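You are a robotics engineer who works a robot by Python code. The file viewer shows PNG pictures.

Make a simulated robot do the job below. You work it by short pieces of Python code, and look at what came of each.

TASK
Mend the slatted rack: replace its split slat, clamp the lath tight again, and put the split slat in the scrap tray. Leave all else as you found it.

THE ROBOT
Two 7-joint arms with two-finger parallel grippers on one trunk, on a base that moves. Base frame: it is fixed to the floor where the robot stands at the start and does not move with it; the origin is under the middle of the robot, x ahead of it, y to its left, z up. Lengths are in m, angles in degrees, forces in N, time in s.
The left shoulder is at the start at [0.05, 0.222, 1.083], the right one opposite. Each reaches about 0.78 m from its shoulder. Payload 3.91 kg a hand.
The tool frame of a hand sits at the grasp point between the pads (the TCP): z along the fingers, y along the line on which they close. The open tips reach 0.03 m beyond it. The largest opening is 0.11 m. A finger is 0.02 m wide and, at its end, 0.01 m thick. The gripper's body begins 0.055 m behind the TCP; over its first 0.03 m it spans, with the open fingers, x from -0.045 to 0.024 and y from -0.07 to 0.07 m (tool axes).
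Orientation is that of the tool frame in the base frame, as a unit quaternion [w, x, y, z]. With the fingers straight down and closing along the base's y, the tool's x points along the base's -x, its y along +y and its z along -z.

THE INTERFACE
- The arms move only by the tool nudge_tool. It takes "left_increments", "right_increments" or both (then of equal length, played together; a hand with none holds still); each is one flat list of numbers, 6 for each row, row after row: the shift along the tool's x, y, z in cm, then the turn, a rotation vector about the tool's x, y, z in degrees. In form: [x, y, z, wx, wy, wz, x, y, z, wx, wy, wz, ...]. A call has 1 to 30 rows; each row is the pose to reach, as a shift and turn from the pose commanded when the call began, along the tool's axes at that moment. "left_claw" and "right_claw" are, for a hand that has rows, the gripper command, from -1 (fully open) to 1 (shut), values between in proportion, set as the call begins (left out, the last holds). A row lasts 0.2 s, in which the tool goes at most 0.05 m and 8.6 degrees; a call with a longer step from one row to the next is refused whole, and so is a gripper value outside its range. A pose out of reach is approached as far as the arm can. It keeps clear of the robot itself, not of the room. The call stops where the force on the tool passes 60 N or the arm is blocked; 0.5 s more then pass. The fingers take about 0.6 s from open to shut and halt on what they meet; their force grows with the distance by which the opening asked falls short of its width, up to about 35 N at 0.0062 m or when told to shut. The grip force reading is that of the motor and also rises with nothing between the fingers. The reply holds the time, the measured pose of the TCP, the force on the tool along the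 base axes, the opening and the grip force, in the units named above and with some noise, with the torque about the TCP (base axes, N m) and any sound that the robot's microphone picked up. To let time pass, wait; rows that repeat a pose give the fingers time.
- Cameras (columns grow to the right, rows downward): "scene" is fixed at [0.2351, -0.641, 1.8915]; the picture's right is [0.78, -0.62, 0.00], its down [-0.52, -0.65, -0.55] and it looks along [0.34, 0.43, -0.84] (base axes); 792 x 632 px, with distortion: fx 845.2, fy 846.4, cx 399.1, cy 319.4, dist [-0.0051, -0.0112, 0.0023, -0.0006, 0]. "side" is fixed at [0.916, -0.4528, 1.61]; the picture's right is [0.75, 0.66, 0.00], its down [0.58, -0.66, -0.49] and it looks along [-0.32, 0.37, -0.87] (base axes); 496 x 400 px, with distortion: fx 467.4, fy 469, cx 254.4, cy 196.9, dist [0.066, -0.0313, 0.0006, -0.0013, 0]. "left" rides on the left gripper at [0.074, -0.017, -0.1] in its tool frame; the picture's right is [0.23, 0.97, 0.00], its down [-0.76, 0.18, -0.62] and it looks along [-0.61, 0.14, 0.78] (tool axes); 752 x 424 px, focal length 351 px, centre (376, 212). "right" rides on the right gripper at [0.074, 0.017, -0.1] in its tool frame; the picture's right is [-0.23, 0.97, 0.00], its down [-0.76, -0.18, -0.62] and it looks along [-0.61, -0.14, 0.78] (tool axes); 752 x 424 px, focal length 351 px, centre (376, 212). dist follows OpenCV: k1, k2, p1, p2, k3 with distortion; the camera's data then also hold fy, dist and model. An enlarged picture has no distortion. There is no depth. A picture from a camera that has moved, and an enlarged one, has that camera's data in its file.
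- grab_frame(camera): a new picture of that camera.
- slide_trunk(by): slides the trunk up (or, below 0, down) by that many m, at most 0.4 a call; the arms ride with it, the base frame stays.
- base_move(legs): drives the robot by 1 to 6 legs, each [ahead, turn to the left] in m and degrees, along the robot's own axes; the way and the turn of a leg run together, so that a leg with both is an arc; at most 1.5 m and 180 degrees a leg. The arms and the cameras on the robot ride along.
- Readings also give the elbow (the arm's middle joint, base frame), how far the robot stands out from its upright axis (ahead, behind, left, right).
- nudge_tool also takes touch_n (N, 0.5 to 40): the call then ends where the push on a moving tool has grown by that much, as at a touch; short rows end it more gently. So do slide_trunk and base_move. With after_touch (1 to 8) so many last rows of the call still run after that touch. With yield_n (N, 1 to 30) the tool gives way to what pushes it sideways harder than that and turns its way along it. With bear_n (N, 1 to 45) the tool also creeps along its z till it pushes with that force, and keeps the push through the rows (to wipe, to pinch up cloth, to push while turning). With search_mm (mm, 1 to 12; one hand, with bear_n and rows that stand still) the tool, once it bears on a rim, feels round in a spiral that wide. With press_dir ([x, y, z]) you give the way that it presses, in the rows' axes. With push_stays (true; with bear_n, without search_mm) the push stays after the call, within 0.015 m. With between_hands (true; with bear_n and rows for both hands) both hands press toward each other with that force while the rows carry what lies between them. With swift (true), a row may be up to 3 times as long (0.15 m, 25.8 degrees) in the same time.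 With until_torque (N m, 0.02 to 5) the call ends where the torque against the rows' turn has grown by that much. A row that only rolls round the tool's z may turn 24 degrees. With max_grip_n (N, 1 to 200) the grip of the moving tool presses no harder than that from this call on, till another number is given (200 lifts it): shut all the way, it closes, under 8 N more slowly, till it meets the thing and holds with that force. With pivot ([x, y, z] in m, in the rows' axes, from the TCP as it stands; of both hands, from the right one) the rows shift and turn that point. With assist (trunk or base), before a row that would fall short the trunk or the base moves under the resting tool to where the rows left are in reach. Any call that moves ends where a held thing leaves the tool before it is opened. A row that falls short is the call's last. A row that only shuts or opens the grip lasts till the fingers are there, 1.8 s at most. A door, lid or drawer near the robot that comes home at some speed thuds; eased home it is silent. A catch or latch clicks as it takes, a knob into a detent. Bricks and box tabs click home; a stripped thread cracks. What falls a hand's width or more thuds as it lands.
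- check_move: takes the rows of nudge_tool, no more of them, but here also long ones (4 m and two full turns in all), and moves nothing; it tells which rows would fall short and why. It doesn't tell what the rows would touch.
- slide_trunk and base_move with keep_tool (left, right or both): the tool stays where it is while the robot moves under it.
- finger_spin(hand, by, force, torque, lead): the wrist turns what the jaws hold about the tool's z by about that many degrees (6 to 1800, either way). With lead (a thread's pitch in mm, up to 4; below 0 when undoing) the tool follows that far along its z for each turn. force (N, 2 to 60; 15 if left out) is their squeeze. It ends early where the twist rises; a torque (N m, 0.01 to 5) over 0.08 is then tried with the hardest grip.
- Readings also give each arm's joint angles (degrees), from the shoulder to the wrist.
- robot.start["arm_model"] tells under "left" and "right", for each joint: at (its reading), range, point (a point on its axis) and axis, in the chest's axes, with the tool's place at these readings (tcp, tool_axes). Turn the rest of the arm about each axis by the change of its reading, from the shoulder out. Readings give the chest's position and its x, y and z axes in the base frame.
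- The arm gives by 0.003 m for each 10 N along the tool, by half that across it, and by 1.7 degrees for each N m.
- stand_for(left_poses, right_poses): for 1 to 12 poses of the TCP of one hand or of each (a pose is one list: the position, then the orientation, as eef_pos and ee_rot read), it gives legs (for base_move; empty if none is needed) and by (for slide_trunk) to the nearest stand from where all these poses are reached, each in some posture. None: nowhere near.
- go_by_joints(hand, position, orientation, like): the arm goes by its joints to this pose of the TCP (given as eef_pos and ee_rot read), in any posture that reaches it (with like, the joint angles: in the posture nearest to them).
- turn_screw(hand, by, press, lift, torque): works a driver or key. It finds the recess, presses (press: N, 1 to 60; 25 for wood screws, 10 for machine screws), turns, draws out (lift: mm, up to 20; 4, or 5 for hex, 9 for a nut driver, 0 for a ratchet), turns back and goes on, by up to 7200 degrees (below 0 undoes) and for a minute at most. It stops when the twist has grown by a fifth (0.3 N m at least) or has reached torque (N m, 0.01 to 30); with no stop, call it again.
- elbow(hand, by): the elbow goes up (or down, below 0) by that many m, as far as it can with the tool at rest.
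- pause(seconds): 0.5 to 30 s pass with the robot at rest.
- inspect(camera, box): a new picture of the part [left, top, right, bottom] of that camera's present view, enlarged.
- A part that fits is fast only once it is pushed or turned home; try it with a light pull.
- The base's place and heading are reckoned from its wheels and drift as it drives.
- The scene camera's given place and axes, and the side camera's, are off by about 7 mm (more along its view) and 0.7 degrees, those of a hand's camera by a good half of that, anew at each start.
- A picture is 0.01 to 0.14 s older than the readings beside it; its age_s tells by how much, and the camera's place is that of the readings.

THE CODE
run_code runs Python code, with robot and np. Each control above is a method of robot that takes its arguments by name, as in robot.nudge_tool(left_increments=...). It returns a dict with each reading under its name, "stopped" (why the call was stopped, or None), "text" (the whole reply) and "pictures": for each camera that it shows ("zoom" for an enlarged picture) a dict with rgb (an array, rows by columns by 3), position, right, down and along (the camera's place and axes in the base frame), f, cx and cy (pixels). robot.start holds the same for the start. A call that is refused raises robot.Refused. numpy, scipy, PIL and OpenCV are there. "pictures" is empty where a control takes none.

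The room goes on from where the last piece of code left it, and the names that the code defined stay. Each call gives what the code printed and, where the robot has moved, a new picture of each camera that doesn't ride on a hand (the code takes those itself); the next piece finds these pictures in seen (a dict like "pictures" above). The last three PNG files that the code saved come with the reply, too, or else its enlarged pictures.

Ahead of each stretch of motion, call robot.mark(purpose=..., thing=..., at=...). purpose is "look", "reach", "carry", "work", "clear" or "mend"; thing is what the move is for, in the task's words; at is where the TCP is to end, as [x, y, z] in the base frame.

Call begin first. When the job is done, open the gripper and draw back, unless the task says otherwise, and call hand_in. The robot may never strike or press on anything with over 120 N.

Request:
begin()

```text
The code runs in /workdir/runs/start0.
t: 0.0
left_eef_pos: [0.3992, 0.0586, 0.9508]
left_ee_rot: [0.0, 0.0, 1.0, 0.0]
left_ft_force: [-0.5, 0.9, -0.4]
left_torque: [0.01, -0.02, 0.01]
left_gripper_width: 0.11
left_finger_force: 0.1
left_joint angles: [75.5, 20.8, -61.8, 104.6, 81.6, -115.2, 78.5]
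left_elbow: [0.3284, 0.3131, 1.0221]
right_eef_pos: [0.3523, -0.3042, 0.987]
right_ee_rot: [0.0, 0.001, 1.0, -0.001]
right_ft_force: [-1.2, 0.2, -0.3]
right_torque: [-0.01, -0.03, -0.04]
right_gripper_width: 0.1099
right_finger_force: 0.0
right_joint angles: [-18.8, 123.2, 23.3, 120.2, -61.9, 75.8, -141.2]
right_elbow: [0.1238, -0.4681, 1.2365]
trunk travel left (down, up): [-0.325, 0.157]
robot x, y, heading: [0.0003, 0.003, -0.0]
stands out: [0.444, 0.293, 0.377, 0.542]
chest position: [-0.0003, 0.0002, 1.0834]
chest axes: [[1.0, 0.0, 0.0], [0.0, 1.0, 0.0], [0.0, 0.0, 1.0]]
at 0 s; pictures: scene, side
```

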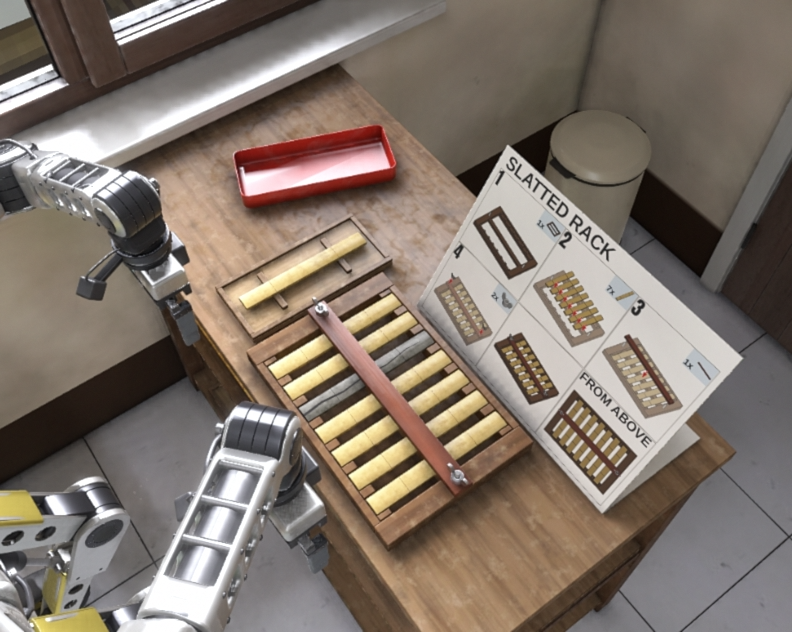

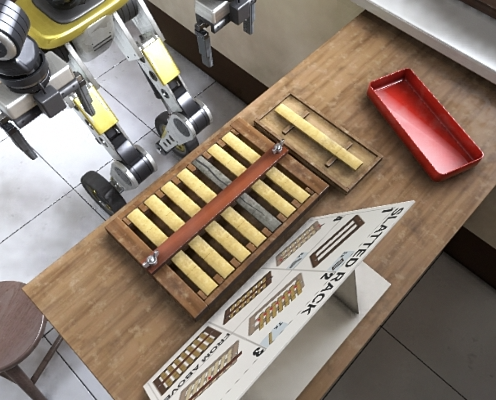

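```python
import numpy as np, cv2
from PIL import Image
print(robot.start.keys())
print(robot.start['arm_model'])
def save(p,name):
    Image.fromarray(np.asarray(p['rgb']).astype(np.uint8)).save(name)
r=robot.inspect(camera='scene',box=[410,140,750,520]); print(r.keys()); print(r['pictures'].keys()); print({k:v for k,v in r['pictures']['zoom'].items() if k!='rgb'}); print(r['pictures']['zoom']['rgb'].shape)
save(r['pictures']['zoom'],'a.png')
r=robot.inspect(camera='scene',box=[230,260,550,560]); save(r['pictures']['zoom'],'b.png')
r=robot.inspect(camera='side',box=[90,90,400,330]); save(r['pictures']['zoom'],'c.png')
```

```text
dict_keys(['stopped', 'text', 't', 'left_eef_pos', 'left_ee_rot', 'left_ft_force', 'left_torque', 'left_gripper_width', 'left_finger_force', 'left_joint angles', 'left_elbow', 'right_eef_pos', 'right_ee_rot', 'right_ft_force', 'right_torque', 'right_gripper_width', 'right_finger_force', 'right_joint angles', 'right_elbow', 'trunk travel left (down, up)', 'robot x, y, heading', 'stands out', 'chest position', 'chest axes', 'pictures', 'arm_model'])
{'left': {'at': [75.47, 20.81, -61.83, 104.59, 81.64, -115.17, 78.53], 'range': [[-66.0, 170.0], [-23.0, 147.0], [-147.0, 147.0], [2.0, 144.0], [-164.0, 164.0], [-115.0, 115.0], [-172.0, 172.0]], 'point': [[0.05, 0.1578, 0.0], [0.05, 0.2222, 0.0], [0.1308, 0.254, -0.0209], [0.3277, 0.3115, -0.0622], [0.3639, 0.2325, -0.0257], [0.3992, 0.0588, 0.0576], [0.3992, 0.0588, 0.0026]], 'axis': [[0.0, -1.0, 0.0], [0.2509, 0.0, 0.968], [-0.9049, -0.3553, 0.2345], [-0.0588, -0.4412, -0.8955], [-0.1801, 0.887, -0.4252], [-0.98, -0.1989, 0.0001], [0.0001, 0.0, 1.0]], 'slides': [False, False, False, False, False, False, False], 'tcp': [0.3992, 0.0588, -0.1324], 'tool_axes': [[-1.0, 0.0, 0.0001], [0.0, 1.0, 0.0], [-0.0001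, 0.0, -1.0]]}, 'right': {'at': [-18.81, 123.16, 23.33, 120.19, -61.89, 75.8, -141.17], 'range': [[-66.0, 170.0], [-23.0, 147.0], [-147.0, 147.0], [2.0, 144.0], [-164.0, 164.0], [-115.0, 115.0], [-172.0, 172.0]], 'point': [[0.05, -0.1578, 0.0], [0.05, -0.2222, 0.0], [0.0657, -0.297, 0.0462], [0.122, -0.4671, 0.1544], [0.2045, -0.4233, 0.141], [0.3523, -0.3042, 0.093], [0.3523, -0.3042, 0.038]], 'axis': [[0.0, -1.0, 0.0], [-0.9466, 0.0, 0.3225], [0.1764, -0.8372, 0.5177], [-0.1269, 0.5022, 0.8554], [0.755, 0.6082, -0.2451], [-0.6272, 0.7788, 0.0006], [-0.0002, 0.0006, -1.0]], 'slides': [False, False, False, False, False, False, False], 'tcp': [0.3523, -0.3041, -0.097], 'tool_axes': [[-1.0, -0.0003, 0.0002], [-0.0003, 1.0, 0.0006], [-0.0002, 0.0006, -1.0]]}}
dict_keys(['stopped', 'text', '1.66 times; it has an f, cx and cy of its own', 'pictures'])
dict_keys(['zoom'])
{'position': array([ 0.2351, -0.641 ,  1.8915]), 'right': array([ 0.7813, -0.6241,  0.    ]), 'down': array([-0.5215, -0.6528, -0.5495]), 'along': array([ 0.3429,  0.4293, -0.8355]), 'f': 1405.7, 'cx': 119.0, 'cy': 299.5, 'age_s': 0.105}
(632, 792, 3)
at 0 s; pictures: a.png, b.png, c.png
```

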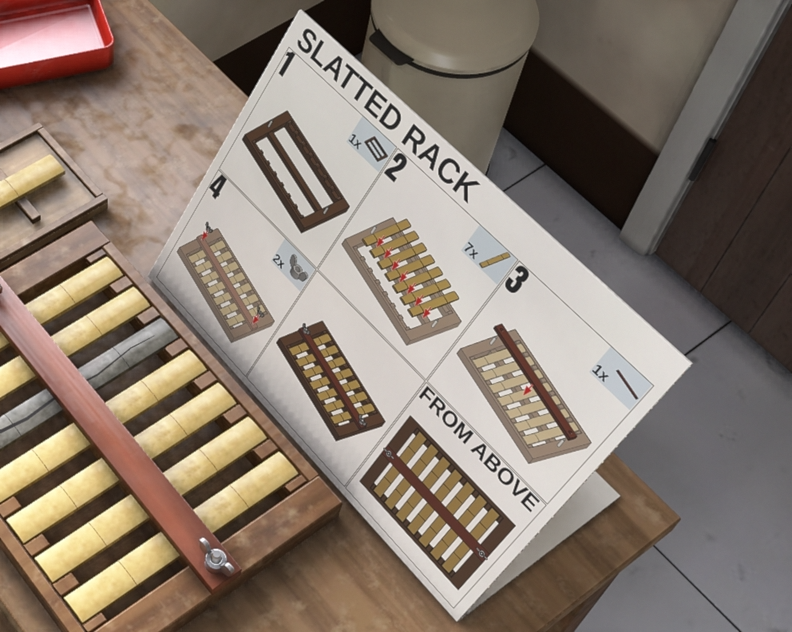

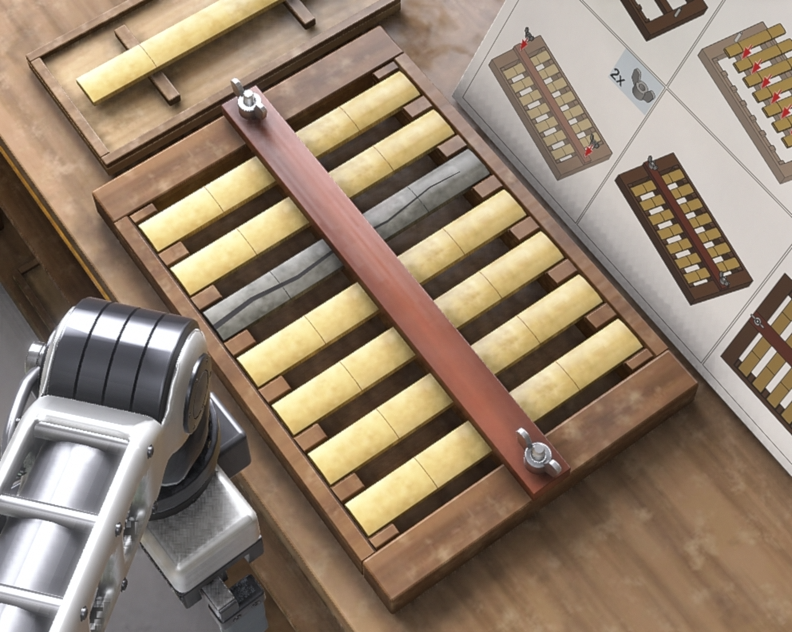

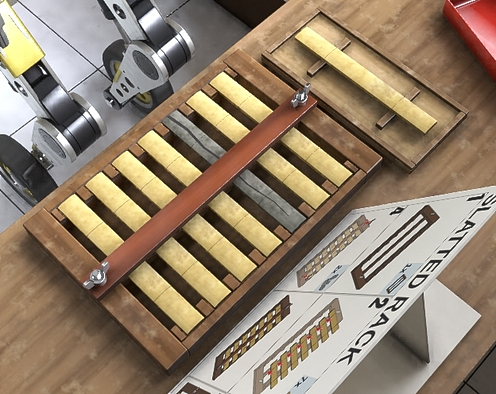

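```python
Z={}
def zoom(cam,box,name):
    r=robot.inspect(camera=cam,box=box); p=r['pictures']['zoom']; save(p,name+'.png'); Z[name]=p; return p
zoom('scene',[290,280,360,340],'n1')
zoom('scene',[420,445,495,505],'n2')
zoom('scene',[420,240,560,420],'card')
```

```text
at 0 s; pictures: n1.png, n2.png, card.png
```

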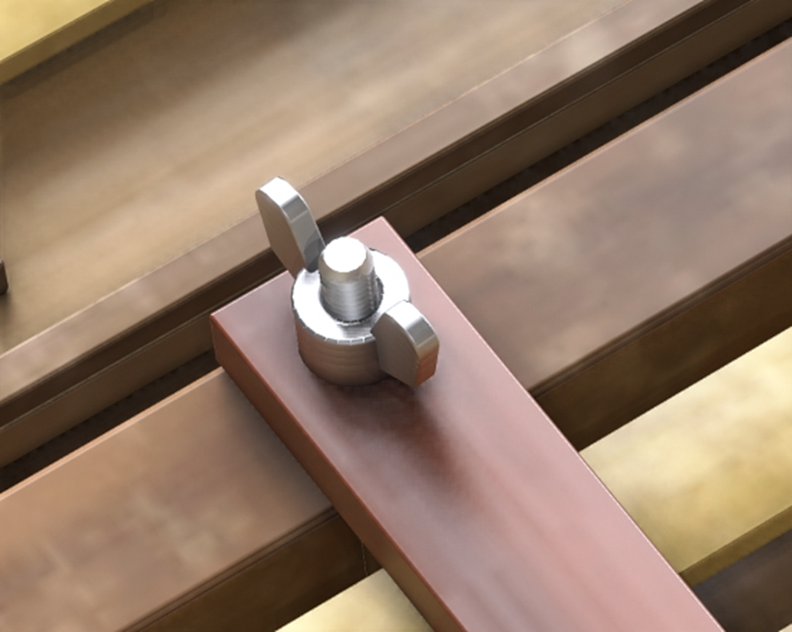

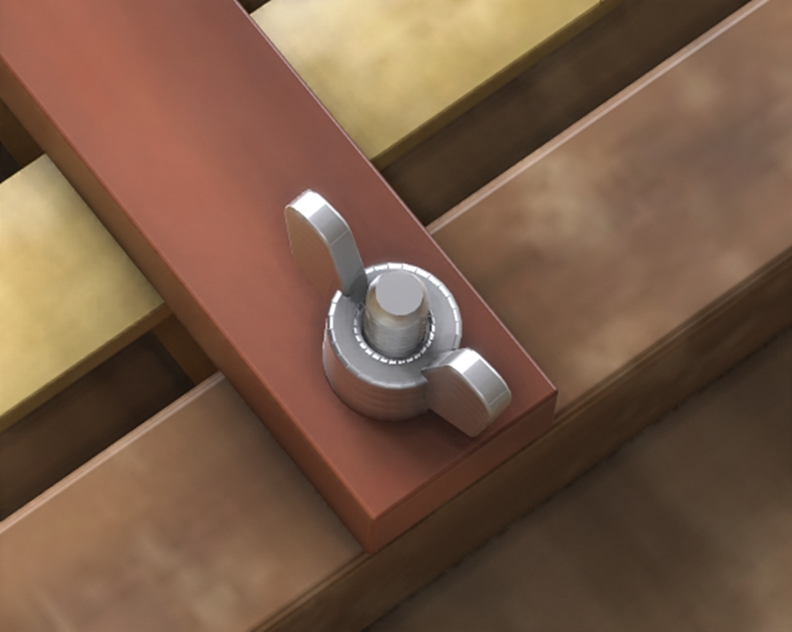

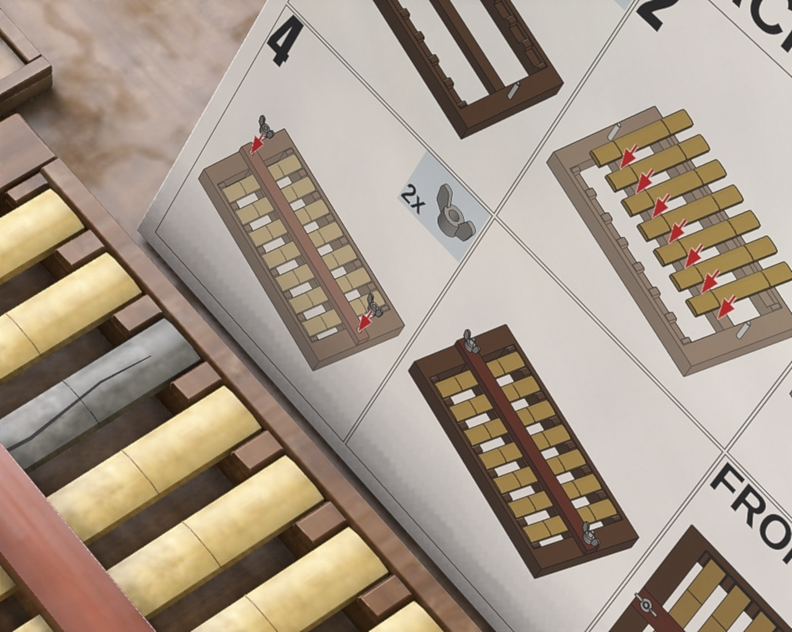

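```python
zoom('side',[245,120,315,180],'s1')
zoom('side',[115,232,185,292],'s2')
zoom('scene',[210,200,400,350],'sp')
```

```text
at 0 s; pictures: s1.png, s2.png, sp.png
```

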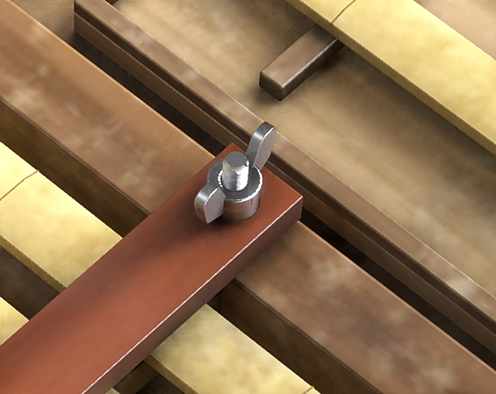

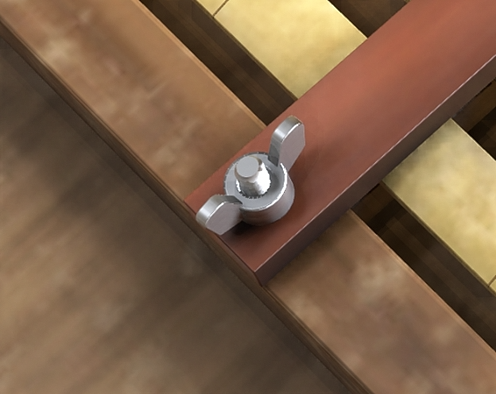

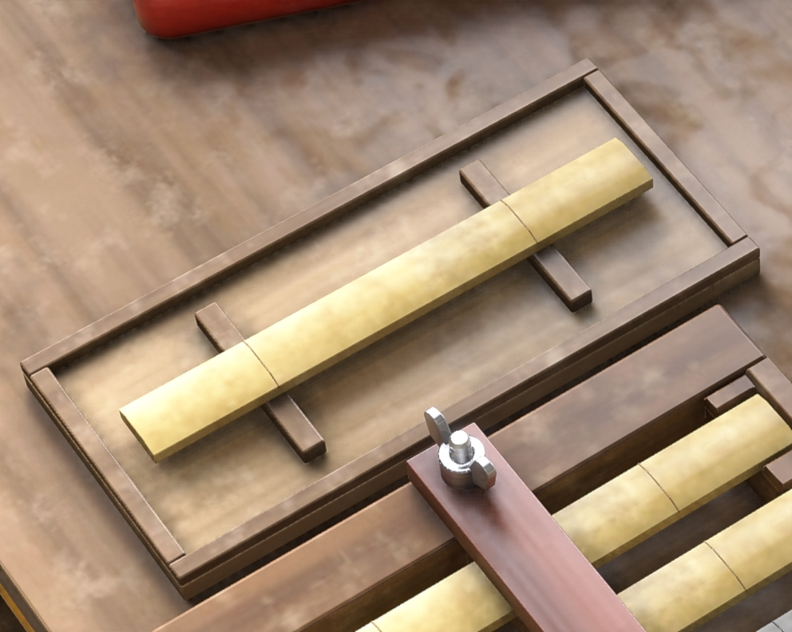

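```python
def ray(p,u,v):
    if 'dist' in p and p.get('dist') is not None:
        K=np.array([[p['f'],0,p['cx']],[0,p.get('fy',p['f']),p['cy']],[0,0,1.]])
        x,y=cv2.undistortPoints(np.array([[[u,v]]],float),K,np.array(p['dist'],float))[0,0]
    else:
        x=(u-p['cx'])/p['f']; y=(v-p['cy'])/p.get('fy',p['f'])
    d=np.array(p['along'])+x*np.array(p['right'])+y*np.array(p['down'])
    return np.array(p['position'],float), d/np.linalg.norm(d)
def tri(*obs):
    A=np.zeros((3,3)); b=np.zeros(3); rs=[]
    for p,u,v in obs:
        o,d=ray(p,u,v); M=np.eye(3)-np.outer(d,d); A+=M; b+=M@o; rs.append((o,d))
    X=np.linalg.solve(A,b)
    return X,[round(float(np.linalg.norm(np.cross(X-o,d))),4) for o,d in rs]
def onz(p,u,v,z):
    o,d=ray(p,u,v); return o+d*(z-o[2])/d[2]
def proj(p,X):
    q=np.array(X)-np.array(p['position']); 
    x=q@np.array(p['right'])/(q@np.array(p['along'])); y=q@np.array(p['down'])/(q@np.array(p['along']))
    if p.get('dist') is not None:
        k1,k2,p1,p2,k3=p['dist']; r2=x*x+y*y; s=1+k1*r2+k2*r2**2+k3*r2**3
        x,y=x*s+2*p1*x*y+p2*(r2+2*x*x), y*s+p1*(r2+2*y*y)+2*p2*x*y
    return np.array([p['cx']+p['f']*x,p['cy']+p.get('fy',p['f'])*y])
np.set_printoptions(precision=4,suppress=True,linewidth=150)
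print('stud1',tri((Z['n1'],345,254),(Z['s1'],235,160)))
print('l1a',tri((Z['n1'],211,315),(Z['s1'],233,143)))
print('l1b',tri((Z['n1'],383,217),(Z['s1'],303,196)))
print('w1a',tri((Z['n1'],271,186),(Z['s1'],267,127)))
print('w1b',tri((Z['n1'],418,331),(Z['s1'],204,195)))
print('stud2',tri((Z['n2'],399,291),(Z['s2'],247,167)))
print('l2a',tri((Z['n2'],372,517),(Z['s2'],184,201)))
print('l2b',tri((Z['n2'],557,391),(Z['s2'],256,274)))
print('w2a',tri((Z['n2'],305,200),(Z['s2'],293,121)))
print('w2b',tri((Z['n2'],485,380),(Z['s2'],206,209)))
print({k:v for k,v in robot.start['pictures']['scene'].items() if k!='rgb'})
for c in ['left','right']:
    r=robot.grab_frame(camera=c); p=r['pictures'][c]; save(p,c+'.png'); Z[c+'0']=p; print({k:v for k,v in p.items() if k!='rgb'})
```

```text
stud1 (array([ 0.5895, -0.0081,  0.8439]), [0.0007, 0.0007])
l1a (array([0.5756, 0.0088, 0.822 ]), [0.0005, 0.0005])
l1b (array([0.605 , 0.0073, 0.8224]), [0.0003, 0.0003])
w1a (array([0.5885, 0.0086, 0.8428]), [0.0009, 0.0009])
w1b (array([ 0.5904, -0.0241,  0.8427]), [0.0003, 0.0003])
stud2 (array([ 0.575 , -0.3406,  0.8422]), [0.0002, 0.0002])
l2a (array([ 0.5596, -0.3553,  0.8199]), [0.0003, 0.0003])
l2b (array([ 0.5894, -0.3567,  0.819 ]), [0.0001, 0.0001])
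w2a (array([ 0.5741, -0.3234,  0.8412]), [0.0002, 0.0002])
w2b (array([ 0.5757, -0.356 ,  0.8421]), [0.0, 0.0])
{'position': array([ 0.2351, -0.641 ,  1.8915]), 'right': array([ 0.7813, -0.6241,  0.    ]), 'down': array([-0.5215, -0.6528, -0.5495]), 'along': array([ 0.3429,  0.4293, -0.8355]), 'f': 845.2, 'cx': 399.1, 'cy': 319.4, 'fy': 846.4, 'dist': array([-0.0051, -0.0112,  0.0023, -0.0006,  0.    ]), 'model': 'radial', 'age_s': 0.105}
{'position': array([0.3255, 0.0415, 1.0524]), 'right': array([-0.228 ,  0.9736,  0.0004]), 'down': array([0.7603, 0.1778, 0.6247]), 'along': array([ 0.6082,  0.1427, -0.7808]), 'f': 351.3, 'cx': 376.0, 'cy': 212.0, 'age_s': 0.098}
{'position': array([ 0.2802, -0.2871,  1.0872]), 'right': array([0.2274, 0.9738, 0.0012]), 'down': array([ 0.7619, -0.1786,  0.6226]), 'along': array([ 0.6065, -0.1407, -0.7826]), 'f': 351.3, 'cx': 376.0, 'cy': 212.0, 'age_s': 0.105}
at 0 s; pictures: left.png, right.png
```

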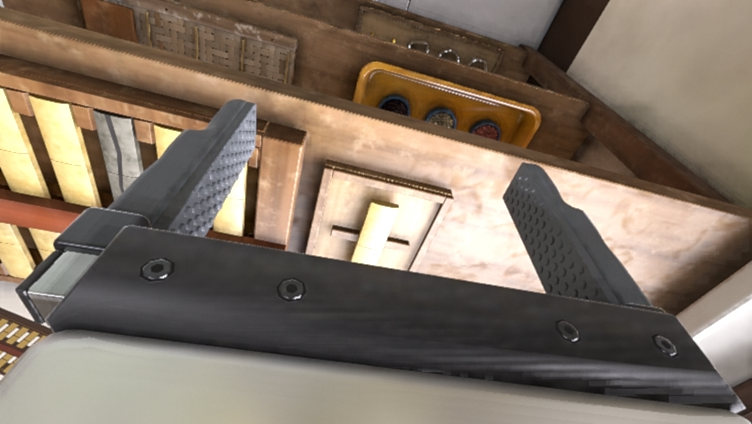

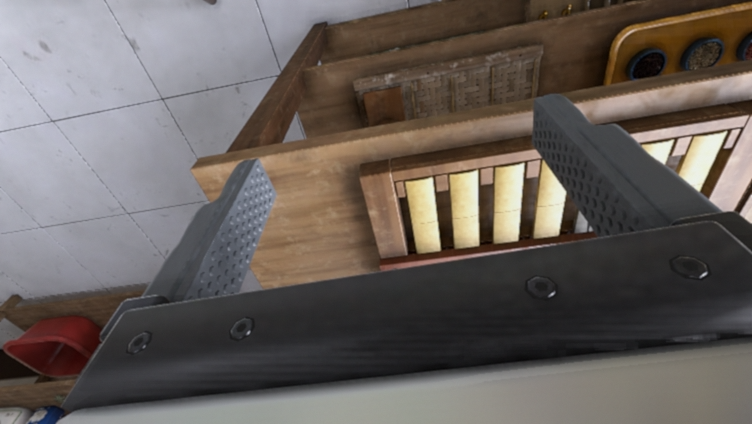

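```python
zoom('side',[350,55,496,195],'t_s')
zoom('scene',[215,100,415,230],'t_c')
zoom('side',[245,85,395,205],'sp_s')
```

```text
at 0 s; pictures: t_s.png, t_c.png, sp_s.png
```

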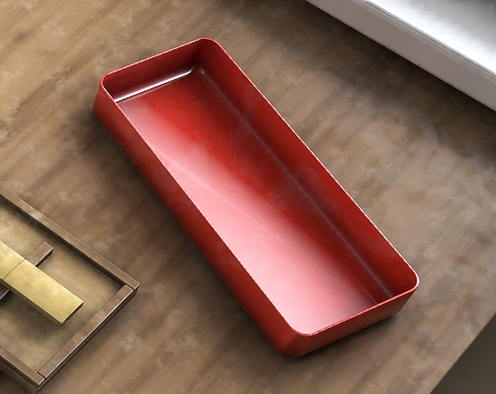

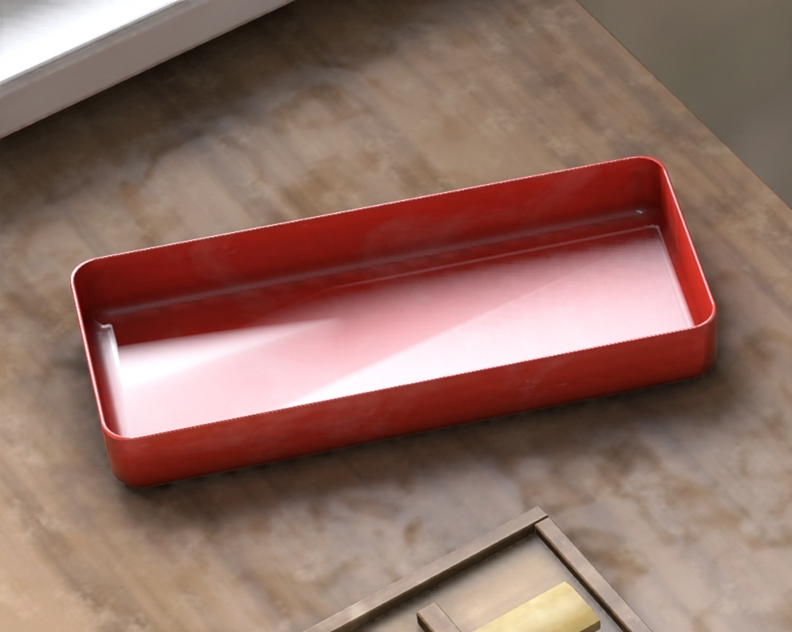

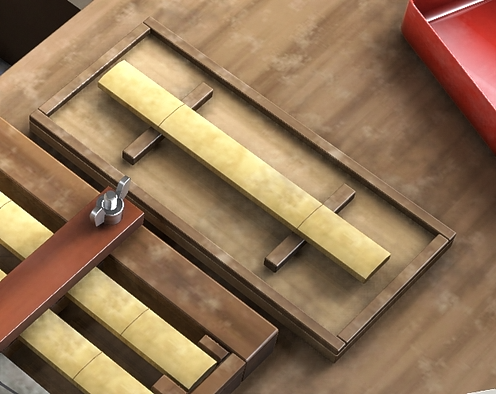

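```python
zoom('scene',[265,370,365,450],'e1')
zoom('scene',[365,305,465,385],'e2')
zoom('side',[170,135,300,245],'e_s')
```

```text
at 0 s; pictures: e1.png, e2.png, e_s.png
```

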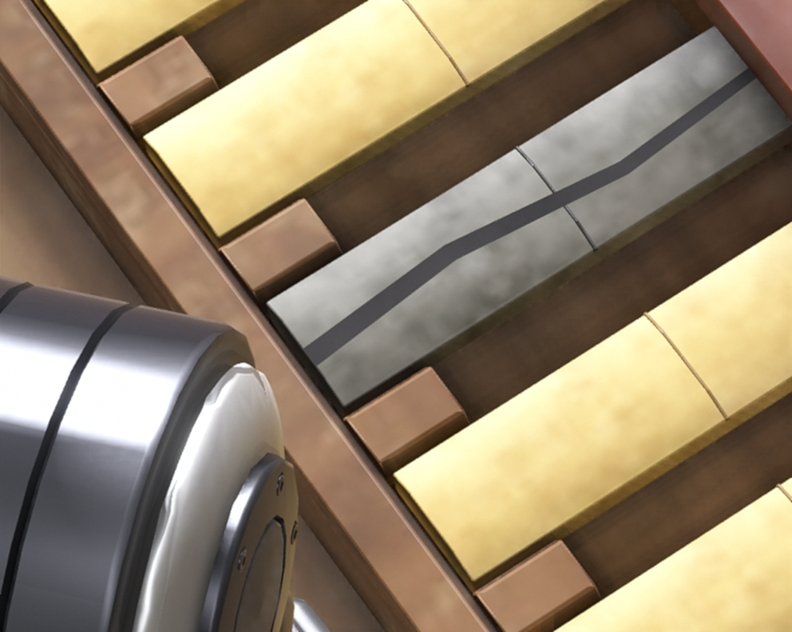

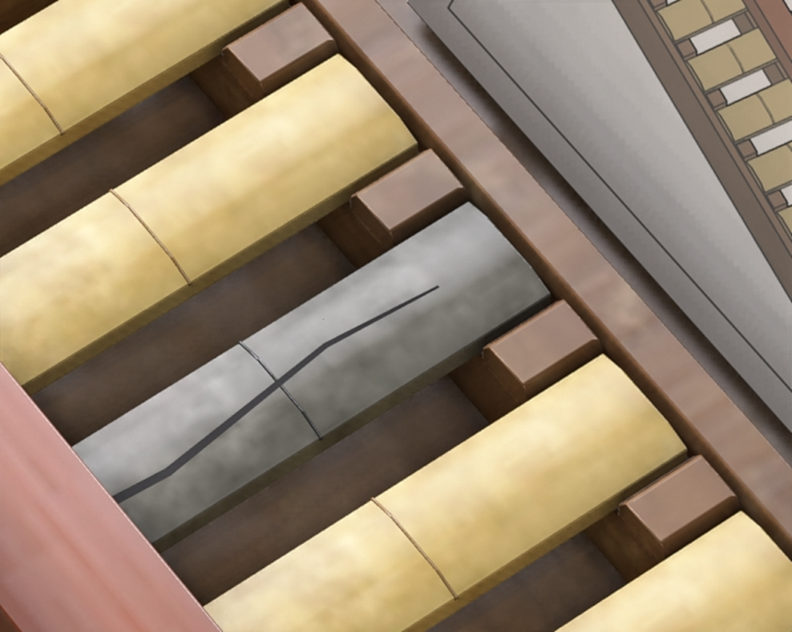

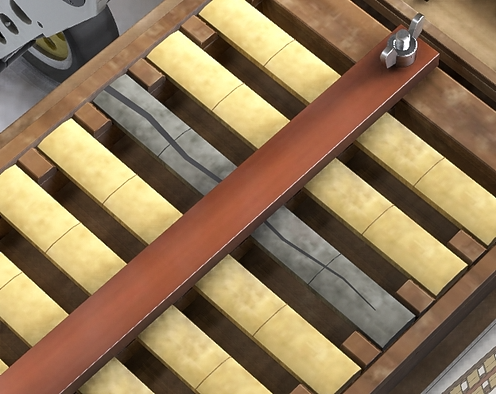

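```python
S0=robot.start['pictures']['scene']; D0=robot.start['pictures']['side']
print('split near L',tri((Z['e1'],266,303),(Z['e_s'],126,73)))
print('split near R',tri((Z['e1'],343,405),(Z['e_s'],91,101)))
print('split far L',tri((Z['e2'],469,202),(Z['e_s'],416,315)))
print('split far R',tri((Z['e2'],551,295),(Z['e_s'],383,348)))
print('spare near L',tri((Z['sp'],120,410),(Z['sp_s'],123,60)))
print('spare near R',tri((Z['sp'],155,455),(Z['sp_s'],98,82)))
print('spare far L',tri((Z['sp'],616,138),(Z['sp_s'],390,254)))
print('spare far R',tri((Z['sp'],653,181),(Z['sp_s'],366,278)))
print('sptray',tri((Z['sp'],21,362),(Z['sp_s'],149,17)),tri((Z['sp'],590,58),(Z['sp_s'],456,234)),tri((Z['sp'],759,249),(Z['sp_s'],338,353)),tri((Z['sp'],180,582),(Z['sp_s'],29,117)))
print('sptray floor',tri((Z['sp'],305,463),(Z['sp_s'],131,165)),tri((Z['sp'],574,311),(Z['sp_s'],275,272)))
print('red',tri((Z['t_c'],77,265),(Z['t_s'],210,39)),tri((Z['t_c'],657,159),(Z['t_s'],418,283)),tri((Z['t_c'],712,318),(Z['t_s'],304,334)),tri((Z['t_c'],112,436),(Z['t_s'],102,76)))
print('card top',tri((S0,507,145),(D0,415,200)), 'bottom', onz(S0,418,306,0.78), onz(S0,604,513,0.78))
print('frame', tri((S0,247,351),(D0,232,123)), tri((S0,388,545),(D0,105,227)), tri((S0,532,441),(D0,196,317)), tri((S0,383,273),(D0,329,184)))
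for uv in [(190,310),(330,530),(405,625),(736,453),(340,65),(140,160)]: print('table',uv,onz(S0,*uv,0.78))
for uv in [(22,288),(200,140),(366,10)]: print('table',uv,onz(D0,*uv,0.78))
zoom('side',[60,0,260,230],'legs')
```

```text
split near L (array([ 0.4722, -0.1134,  0.8072]), [0.0004, 0.0004])
split near R (array([ 0.471 , -0.1401,  0.8082]), [0.001, 0.001])
split far L (array([ 0.6968, -0.1239,  0.8084]), [0.0003, 0.0003])
split far R (array([ 0.6959, -0.1497,  0.8078]), [0.0001, 0.0001])
spare near L (array([0.5097, 0.1035, 0.8074]), [0.0007, 0.0007])
spare near R (array([0.509 , 0.0784, 0.8069]), [0.0008, 0.0008])
spare far L (array([0.7337, 0.0919, 0.8083]), [0.0002, 0.0002])
spare far R (array([0.7326, 0.0672, 0.8073]), [0.0006, 0.0006])
sptray (array([0.4944, 0.1512, 0.7989]), [0.0012, 0.0012]) (array([0.7544, 0.1375, 0.7998]), [0.0002, 0.0002]) (array([0.7487, 0.0196, 0.7974]), [0.0006, 0.0006]) (array([0.4882, 0.0326, 0.796 ]), [0.0007, 0.0007])
sptray floor (array([0.5579, 0.0561, 0.7816]), [0.0011, 0.0011]) (array([0.6805, 0.0504, 0.7819]), [0.0004, 0.0004])
red (array([0.668 , 0.3609, 0.8197]), [0.0011, 0.0011]) (array([0.9074, 0.2526, 0.8224]), [0.0002, 0.0002]) (array([0.8681, 0.1634, 0.8192]), [0.0004, 0.0004]) (array([0.6258, 0.2681, 0.8206]), [0.0004, 0.0004])
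card top (array([ 0.8766, -0.0767,  1.05  ]), [0.0, 0.0]) bottom [ 0.7307 -0.0687  0.78  ] [ 0.713 -0.492  0.78 ]
frame (array([ 0.4645, -0.0028,  0.8154]), [0.0103, 0.0103]) (array([ 0.4496, -0.3492,  0.8054]), [0.0, 0.0]) (array([ 0.6992, -0.3581,  0.8056]), [0.0008, 0.0008]) (array([0.7137, 0.0008, 0.8116]), [0.0019, 0.0019])
table (190, 310) [0.4435 0.1511 0.78  ]
table (330, 530) [ 0.4061 -0.2773  0.78  ]
table (405, 625) [ 0.4076 -0.4371  0.78  ]
table (736, 453) [ 0.9253 -0.5478  0.78  ]
table (340, 65) [0.9741 0.4702 0.78  ]
table (140, 160) [0.5414 0.4894 0.78  ]
table (22, 288) [ 0.418  -0.5216  0.78  ]
table (200, 140) [ 0.4272 -0.0752  0.78  ]
table (366, 10) [0.463  0.5011 0.78  ]
at 0 s; pictures: legs.png
```

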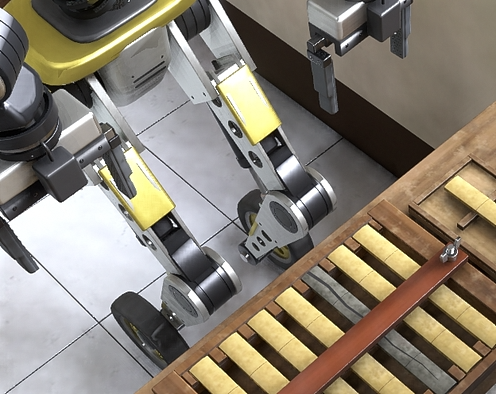

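```python
zoom('scene',[0,440,200,632],'legs_c')
from scipy.spatial.transform import Rotation as Rot
def Rdown(yaw,pitch=0):
    # fingers down; yaw about base z (deg); pitch>0 points fingers forward
    return Rot.from_euler('z',yaw,degrees=True)*Rot.from_euler('y',-pitch,degrees=True)*Rot.from_quat([0,1,0,0])
def q_of(R): x,y,z,w=R.as_quat(); return [float(w),float(x),float(y),float(z)]
def R_of(q): return Rot.from_quat([q[1],q[2],q[3],q[0]])
def pose(p,yaw,pitch=0): return [float(a) for a in p]+q_of(Rdown(yaw,pitch))
L=[pose([0.5895,-0.008,0.835],0),pose([0.5895,-0.008,0.835],90),pose([0.5895,-0.008,0.835],-90),pose([0.56,-0.13,0.82],0),pose([0.745,0.27,0.81],-24),pose([0.60,0.085,0.82],0)]
Rr=[pose([0.575,-0.34,0.835],0),pose([0.575,-0.34,0.835],90),pose([0.575,-0.34,0.835],-90),pose([0.582,-0.175,0.83],90)]
print(robot.stand_for(left_poses=L,right_poses=Rr))
```

```text
{'stopped': None, 'text': 'legs: [[0.15, 0.0], [0.0, -15.0]]\nby: 0.0', 'legs': [[0.15, 0.0], [0.0, -15.0]], 'by': 0.0, 'pictures': {}}
at 0 s; pictures: scene, side, legs_c.png
```

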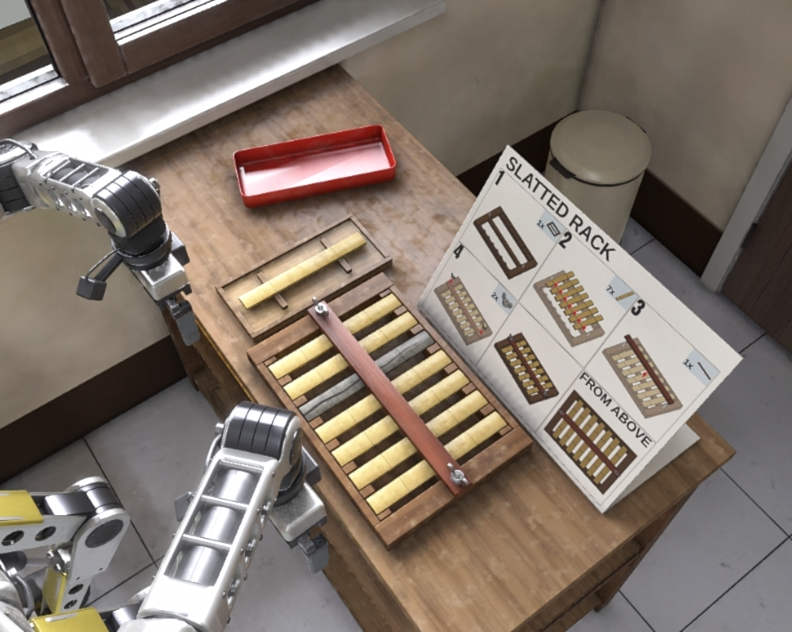

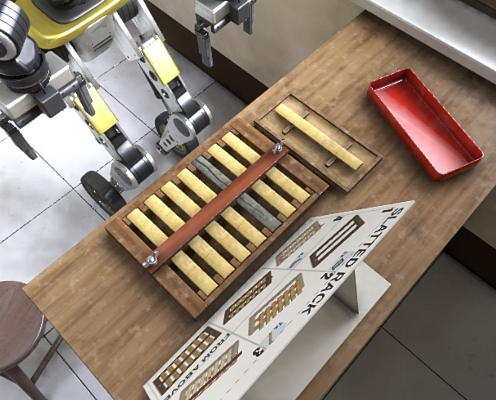

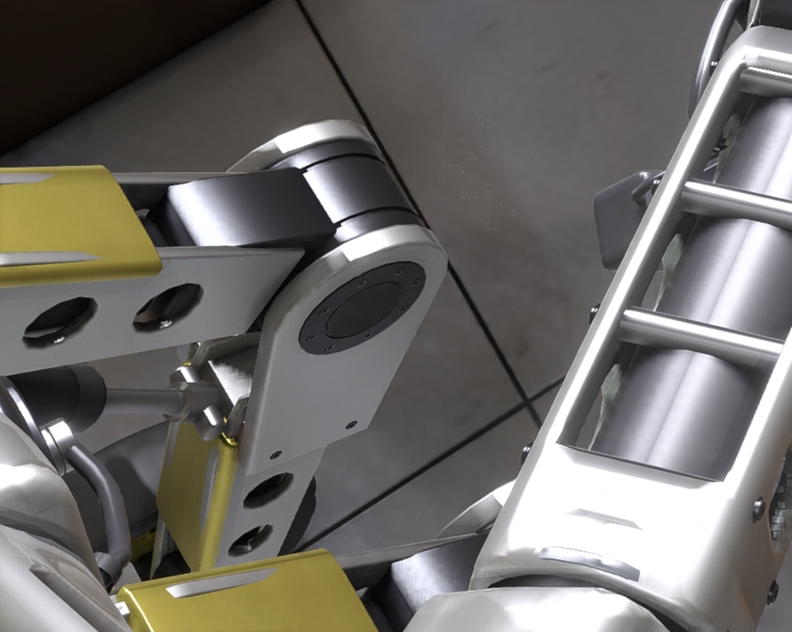

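```python
print(tri((Z['legs_c'],360,308),(Z['legs'],283,213)))
for z in [0.2,0.3,0.4,0.5]:
    print(z,onz(Z['legs_c'],360,308,z),onz(Z['legs'],283,213,z),onz(Z['legs'],180,302,z), onz(Z['legs'],243,280,z),onz(Z['legs'],335,200,z))
print('wheel', onz(Z['legs'],150,325,0.1), onz(Z['legs'],275,230,0.1))
AM=robot.start['arm_model']
def fk(hand,q):
    m=AM[hand]; R=np.eye(3); t=np.zeros(3); pts=[]
    for i in range(7):
        a=np.array(m['axis'][i]); a=a/np.linalg.norm(a); p=np.array(m['point'][i])
        pts.append(R@p+t)
        Ri=Rot.from_rotvec(a*np.radians(q[i]-m['at'][i])).as_matrix()
        t=R@(p-Ri@p)+t; R=R@Ri
    return R@np.array(m['tcp'])+t, R@np.array(m['tool_axes']).T, np.array(pts)
from scipy.optimize import least_squares
def ik(hand,p,R,q0,chest=(0,0,1.0834),head=0,w=0.0005):
    Rc=Rot.from_euler('z',head,degrees=True).as_matrix()
    pl=Rc.T@(np.array(p)-np.array(chest)); Rl=Rc.T@R.as_matrix()
    rg=np.array(AM[hand]['range']); q0=np.clip(q0,rg[:,0]+0.5,rg[:,1]-0.5)
    def f(q):
        t,M,_=fk(hand,q)
        return np.r_[(t-pl)*10,Rot.from_matrix(M@Rl.T).as_rotvec()*2,w*np.radians(q-q0)*10]
    s=least_squares(f,q0,bounds=(rg[:,0],rg[:,1]))
    return s.x, np.linalg.norm(s.fun[:3])/10, np.degrees(np.linalg.norm(s.fun[3:6])/2)
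qL=np.array(robot.start['left_joint angles']); qR=np.array(robot.start['right_joint angles'])
for dx,hd in [(0.10,0),(0.12,0),(0.12,-8),(0.15,-15)]:
    ch=(dx,0,1.0834); print(dx,hd)
    for h,q,p,y in [('left',qL,[0.5895,-0.008,0.835],0),('left',qL,[0.54,-0.13,0.82],0),('left',qL,[0.72,0.28,0.82],-24),('right',qR,[0.575,-0.34,0.835],0),('right',qR,[0.582,-0.175,0.83],90),('right',qR,[0.582,-0.175,0.83],-90)]:
        s=ik(h,p,Rdown(y),q,ch,hd); print('  ',h,p,y,s[0].round(0),round(s[1],4),round(s[2],1), fk(h,s[0])[2][3]+ch)
```

```text
(array([0.1427, 0.0804, 0.4391]), [0.0018, 0.0018])
0.2 [0.1276 0.1968 0.2   ] [-0.016   0.1916  0.2   ] [-0.0109 -0.1069  0.2   ] [0.0465 0.0147 0.2   ] [0.0444 0.2922 0.2   ]
0.3 [0.134  0.1473 0.3   ] [0.0501 0.1459 0.3   ] [ 0.0549 -0.1315  0.3   ] [ 0.1082 -0.0185  0.3   ] [0.1062 0.2394 0.3   ]
0.4 [0.1403 0.0977 0.4   ] [0.1162 0.1002 0.4   ] [ 0.1206 -0.156   0.4   ] [ 0.1698 -0.0516  0.4   ] [0.168  0.1865 0.4   ]
0.5 [0.1467 0.0482 0.5   ] [0.1823 0.0545 0.5   ] [ 0.1863 -0.1805  0.5   ] [ 0.2315 -0.0848  0.5   ] [0.2298 0.1337 0.5   ]
wheel [-0.0808 -0.1634  0.1   ] [-0.0608  0.1907  0.1   ]
0.1 0
   left [0.5895, -0.008, 0.835] 0 [ 72.   6. -73.  71.  68. -97.  61.] 0.0 0.0 [0.4349 0.234  0.9959]
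   left [0.54, -0.13, 0.82] 0 [ 71. -14. -78.  58.  66. -94.  69.] 0.0 0.0 [0.4211 0.1327 0.997 ]
   left [0.72, 0.28, 0.82] -24 [ 78.  19. -71.  28.  72. -87. -16.] 0.0 0.0 [0.4328 0.301  1.0309]
   right [0.575, -0.34, 0.835] 0 [ -59.  136.   29.   89.  -63.   55. -156.] 0.0 0.0 [ 0.3471 -0.4237  1.1812]
   right [0.582, -0.175, 0.83] 90 [ -65.  147.   40.  115. -109.   46. -172.] 0.0353 22.5 [ 0.3888 -0.3736  1.1787]
   right [0.582, -0.175, 0.83] -90 [-66. 147.  45.  97. -71.  54. -39.] 0.0165 3.7 [ 0.3908 -0.3726  1.1751]
0.12 0
   left [0.5895, -0.008, 0.835] 0 [ 71.   8. -73.  77.  68. -99.  65.] 0.0 0.0 [0.4524 0.2436 0.9897]
   left [0.54, -0.13, 0.82] 0 [ 70. -12. -78.  65.  66. -96.  74.] 0.0 0.0 [0.4413 0.1405 0.9901]
   left [0.72, 0.28, 0.82] -24 [ 75.  26. -71.  44.  72. -89.  -9.] 0.0 0.0 [0.4374 0.3382 1.0202]
   right [0.575, -0.34, 0.835] 0 [ -56.  133.   27.   95.  -66.   54. -153.] 0.0 0.0 [ 0.3542 -0.4332  1.186 ]
   right [0.582, -0.175, 0.83] 90 [ -64.  147.   40.  117. -108.   47. -172.] 0.0324 20.5 [ 0.4068 -0.3737  1.1834]
   right [0.582, -0.175, 0.83] -90 [-66. 147.  45. 100. -73.  55. -36.] 0.0093 2.1 [ 0.4108 -0.3725  1.1751]
0.12 -8
   left [0.5895, -0.008, 0.835] 0 [  68.   19.  -71.   87.   68. -100.   71.] 0.0 0.0 [0.4388 0.3019 0.9816]
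   left [0.54, -0.13, 0.82] 0 [ 69.  -1. -76.  75.  65. -98.  80.] 0.0 0.0 [0.4483 0.1965 0.9792]
   left [0.72, 0.28, 0.82] -24 [ 70.  43. -67.  59.  73. -91.  -2.] 0.0 0.0 [0.3908 0.4101 1.0132]
   right [0.575, -0.34, 0.835] 0 [ -63.  145.   34.   86.  -61.   55. -157.] 0.0 0.0 [ 0.4011 -0.3839  1.1804]
   right [0.582, -0.175, 0.83] 90 [ -66.  147.   45.  118. -114.   43. -172.] 0.0467 25.9 [ 0.4108 -0.3726  1.175 ]
   right [0.582, -0.175, 0.83] -90 [-66. 147.  49. 103. -75.  51. -39.] 0.0448 9.6 [ 0.4109 -0.3717  1.1763]
0.15 -15
   left [0.5895, -0.008, 0.835] 0 [  63.   30.  -68.  102.   69. -102.   80.] 0.0 0.0 [0.4419 0.3555 0.9708]
   left [0.54, -0.13, 0.82] 0 [  65.    8.  -74.   90.   65. -101.   91.] 0.0 0.0 [0.4718 0.246  0.9629]
   left [0.72, 0.28, 0.82] -24 [ 62.  61. -63.  79.  77. -89.   6.] 0.0 0.0 [0.3451 0.4742 1.0171]
   right [0.575, -0.34, 0.835] 0 [ -66.  147.   42.   90.  -66.   56. -154.] 0.0062 1.4 [ 0.4407 -0.3732  1.1742]
   right [0.582, -0.175, 0.83] 90 [ -66.  147.   47.  123. -117.   41. -172.] 0.0616 28.3 [ 0.4408 -0.3722  1.1756]
   right [0.582, -0.175, 0.83] -90 [-66. 147.  52. 109. -78.  48. -39.] 0.0647 13.4 [ 0.4409 -0.3711  1.1772]
at 0 s; pictures: none, as the robot has not moved
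```

```python
zoom('scene',[305,292,337,320],'th1')
zoom('side',[340,145,385,185],'spe_s')
zoom('scene',[228,283,278,323],'spe_c')
```

```text
at 0 s; pictures: th1.png, spe_s.png, spe_c.png
```

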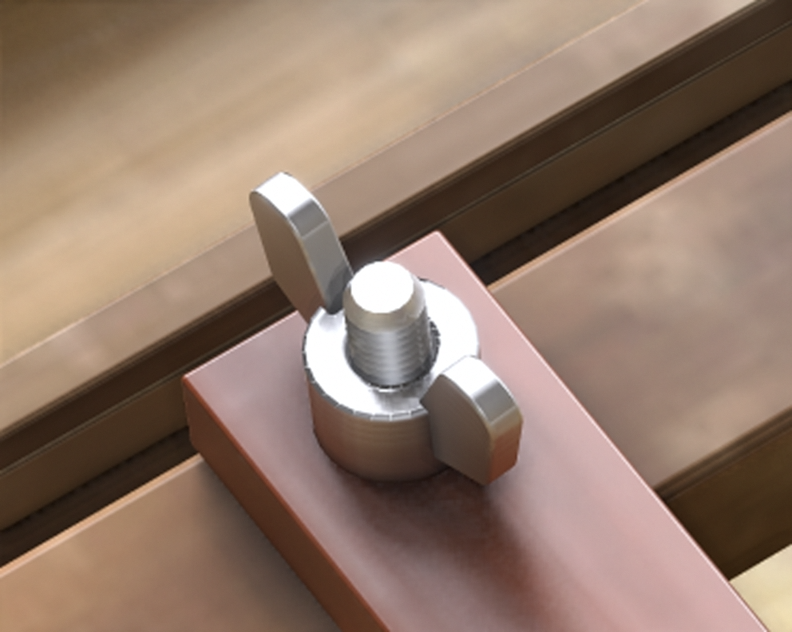

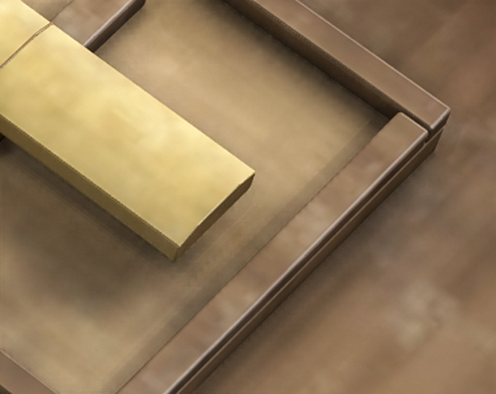

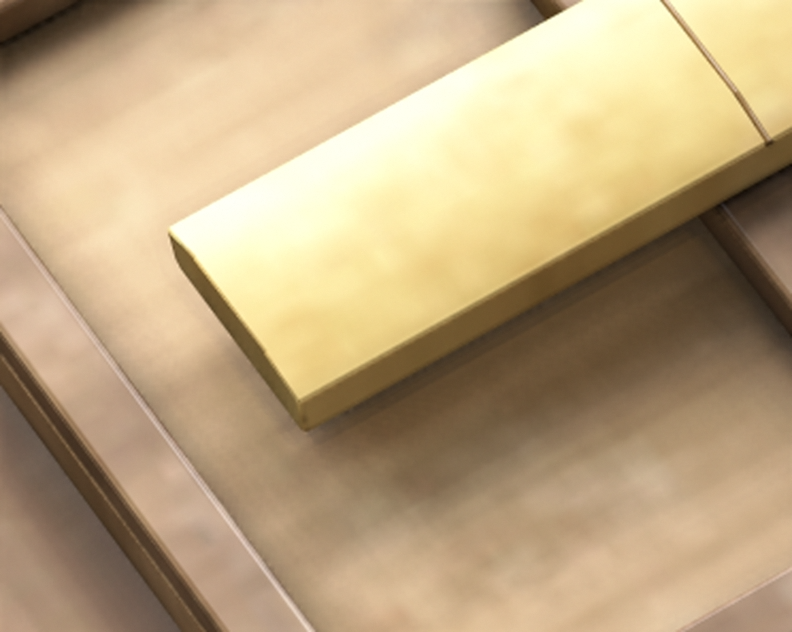

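```python
zoom('side',[178,142,228,182],'en_s')
zoom('side',[250,200,300,240],'ef_s')
zoom('scene',[283,385,343,433],'en_c')
```

```text
at 0 s; pictures: en_s.png, ef_s.png, en_c.png
```

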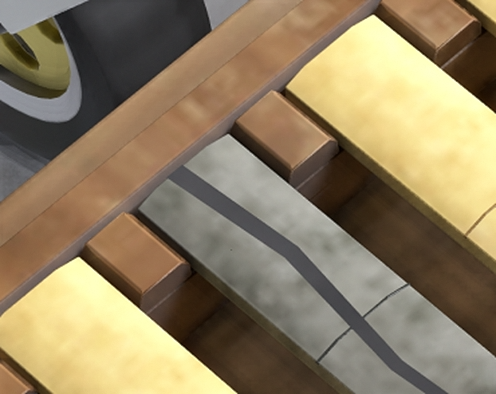

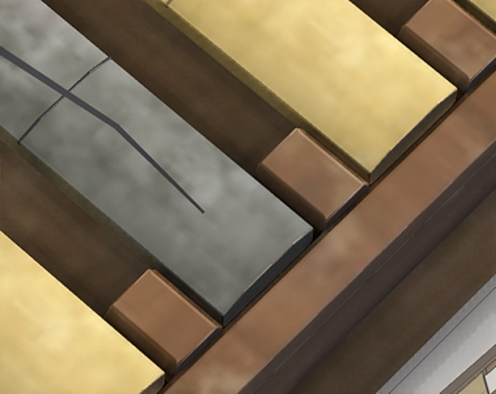

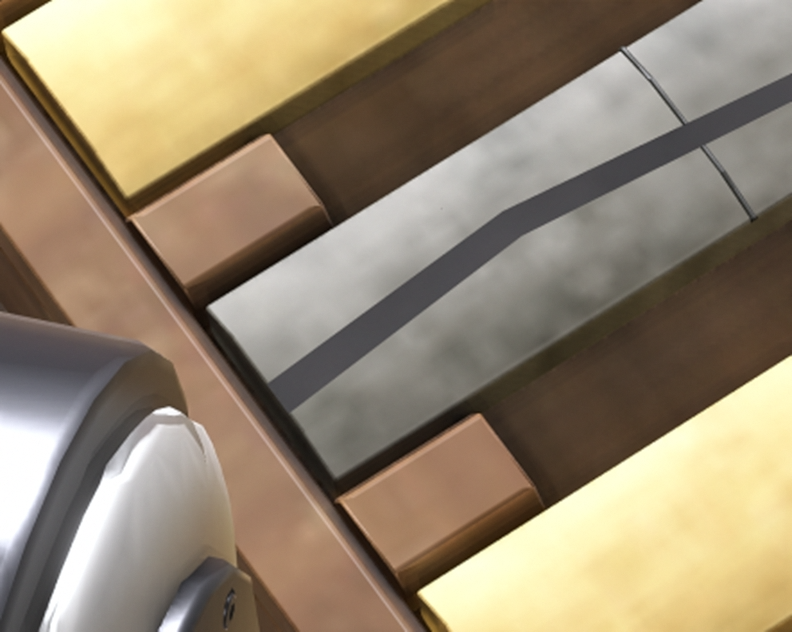

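```python
def height(p,top,bot,ztop):
    X=onz(p,*top,ztop); o,d=ray(p,*bot)
    s=((X-o)[:2]@d[:2])/(d[:2]@d[:2]); return ztop-(o+s*d)[2]
print('spare side',height(Z['spe_c'],(301,402),(306,431),0.807), height(Z['spe_s'],(178,246),(174,261),0.807))
print('lath',height(Z['th1'],(182,377),(192,443),0.822),height(Z['n2'],(372,517),(370,556),0.820))
print('hub',height(Z['th1'],(390,417),(395,481),0.833))
print('thread 5 lines',height(Z['th1'],(390,339),(390,378),0.840))
print('wing edge', height(Z['th1'],(492,424),(490,486),0.840))
E=Z['en_c'];F=Z['en_s']
print('slat nL',tri((E,207,307),(F,228,133)),'nR',tri((E,338,479),(F,137,209)))
print('blockL',tri((E,130,217),(F,273,89)),tri((E,270,134),(F,338,142)),tri((E,325,208),(F,296,175)),tri((E,190,293),(F,235,123)))
print('blockR',tri((E,338,498),(F,126,211)),tri((E,478,413),(F,189,263)),tri((E,538,488),(F,145,296)),tri((E,397,575),(F,85,245)))
G=Z['e2'];H=Z['ef_s']
print('slat fL',tri((G,469,202),(H,313,230)),'fR',tri((G,551,295),(H,222,314)))
print('fblockL',tri((G,352,197),(H,298,127)),tri((G,431,149),(H,365,184)),tri((G,463,188),(H,324,222)),tri((G,386,233),(H,258,166)))
print('fblockR',tri((G,483,350),(H,150,268)),tri((G,563,299),(H,218,327)),tri((G,598,340),(H,174,365)),tri((G,518,390),(H,108,308)))
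ch=(0.12,0,1.0834)
for h,q,p,y in [('right',[-56,133,27,95,-66,54,100],[0.577,-0.285,0.84],-272),('right',[-56,133,27,95,-66,54,100],[0.577,-0.285,0.86],-272),('left',qL,[0.41,-0.125,0.85],-2.6),('left',qL,[0.545,-0.13,0.83],-2.6)]:
    s=ik(h,p,Rdown(y),np.array(q,float),ch,0); print('  ',h,p,y,s[0].round(0),round(s[1],4),round(s[2],1), fk(h,s[0])[2][3]+ch)
```

```text
spare side 0.0050165798581972565 0.0056096065536151984
lath 0.011573044092495599 0.013010385056424378
hub 0.011058248447179064
thread 5 lines 0.006573513628809313
wing edge 0.010516222455154156
slat nL (array([ 0.4722, -0.1138,  0.8076]), [0.0006, 0.0006]) nR (array([ 0.4714, -0.1398,  0.8076]), [0.0006, 0.0006])
blockL (array([ 0.4718, -0.0998,  0.8082]), [0.0006, 0.0006]) (array([ 0.4902, -0.0997,  0.806 ]), [0.0005, 0.0005]) (array([ 0.4895, -0.1114,  0.8064]), [0.0007, 0.0007]) (array([ 0.4717, -0.1113,  0.8078]), [0.0005, 0.0005])
blockR (array([ 0.47  , -0.1416,  0.8077]), [0.0006, 0.0006]) (array([ 0.4881, -0.1418,  0.8062]), [0.0004, 0.0004]) (array([ 0.4876, -0.1538,  0.8075]), [0.0005, 0.0005]) (array([ 0.4697, -0.1531,  0.8078]), [0.0006, 0.0006])
slat fL (array([ 0.6969, -0.1243,  0.8082]), [0.0002, 0.0002]) fR (array([ 0.6954, -0.1501,  0.8088]), [0.0002, 0.0002])
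fblockL (array([ 0.6803, -0.109 ,  0.8076]), [0.0, 0.0]) (array([ 0.6985, -0.1107,  0.8092]), [0.0, 0.0]) (array([ 0.6976, -0.1218,  0.8091]), [0.0004, 0.0004]) (array([ 0.68  , -0.1203,  0.8082]), [0.0006, 0.0006])
fblockR (array([ 0.6782, -0.1509,  0.8071]), [0.0, 0.0]) (array([ 0.6966, -0.1525,  0.8089]), [0.0, 0.0]) (array([ 0.6956, -0.1641,  0.8096]), [0.0002, 0.0002]) (array([ 0.6777, -0.1623,  0.8073]), [0.0004, 0.0004])
   right [0.577, -0.285, 0.84] -272 [-55. 142.  27.  98. -62.  51. 126.] 0.0 0.0 [ 0.3774 -0.3991  1.2046]
   right [0.577, -0.285, 0.86] -272 [-53. 141.  27.  98. -61.  53. 126.] 0.0 0.0 [ 0.3697 -0.4014  1.2138]
   left [0.41, -0.125, 0.85] -2.6 [  66.  -10.  -79.   95.   67. -106.   97.] 0.0 0.0 [0.4371 0.1537 0.9698]
   left [0.545, -0.13, 0.83] -2.6 [ 72. -12. -77.  64.  66. -96.  70.] 0.0 0.0 [0.4431 0.1391 0.997 ]
at 0 s; pictures: none, as the robot has not moved
```

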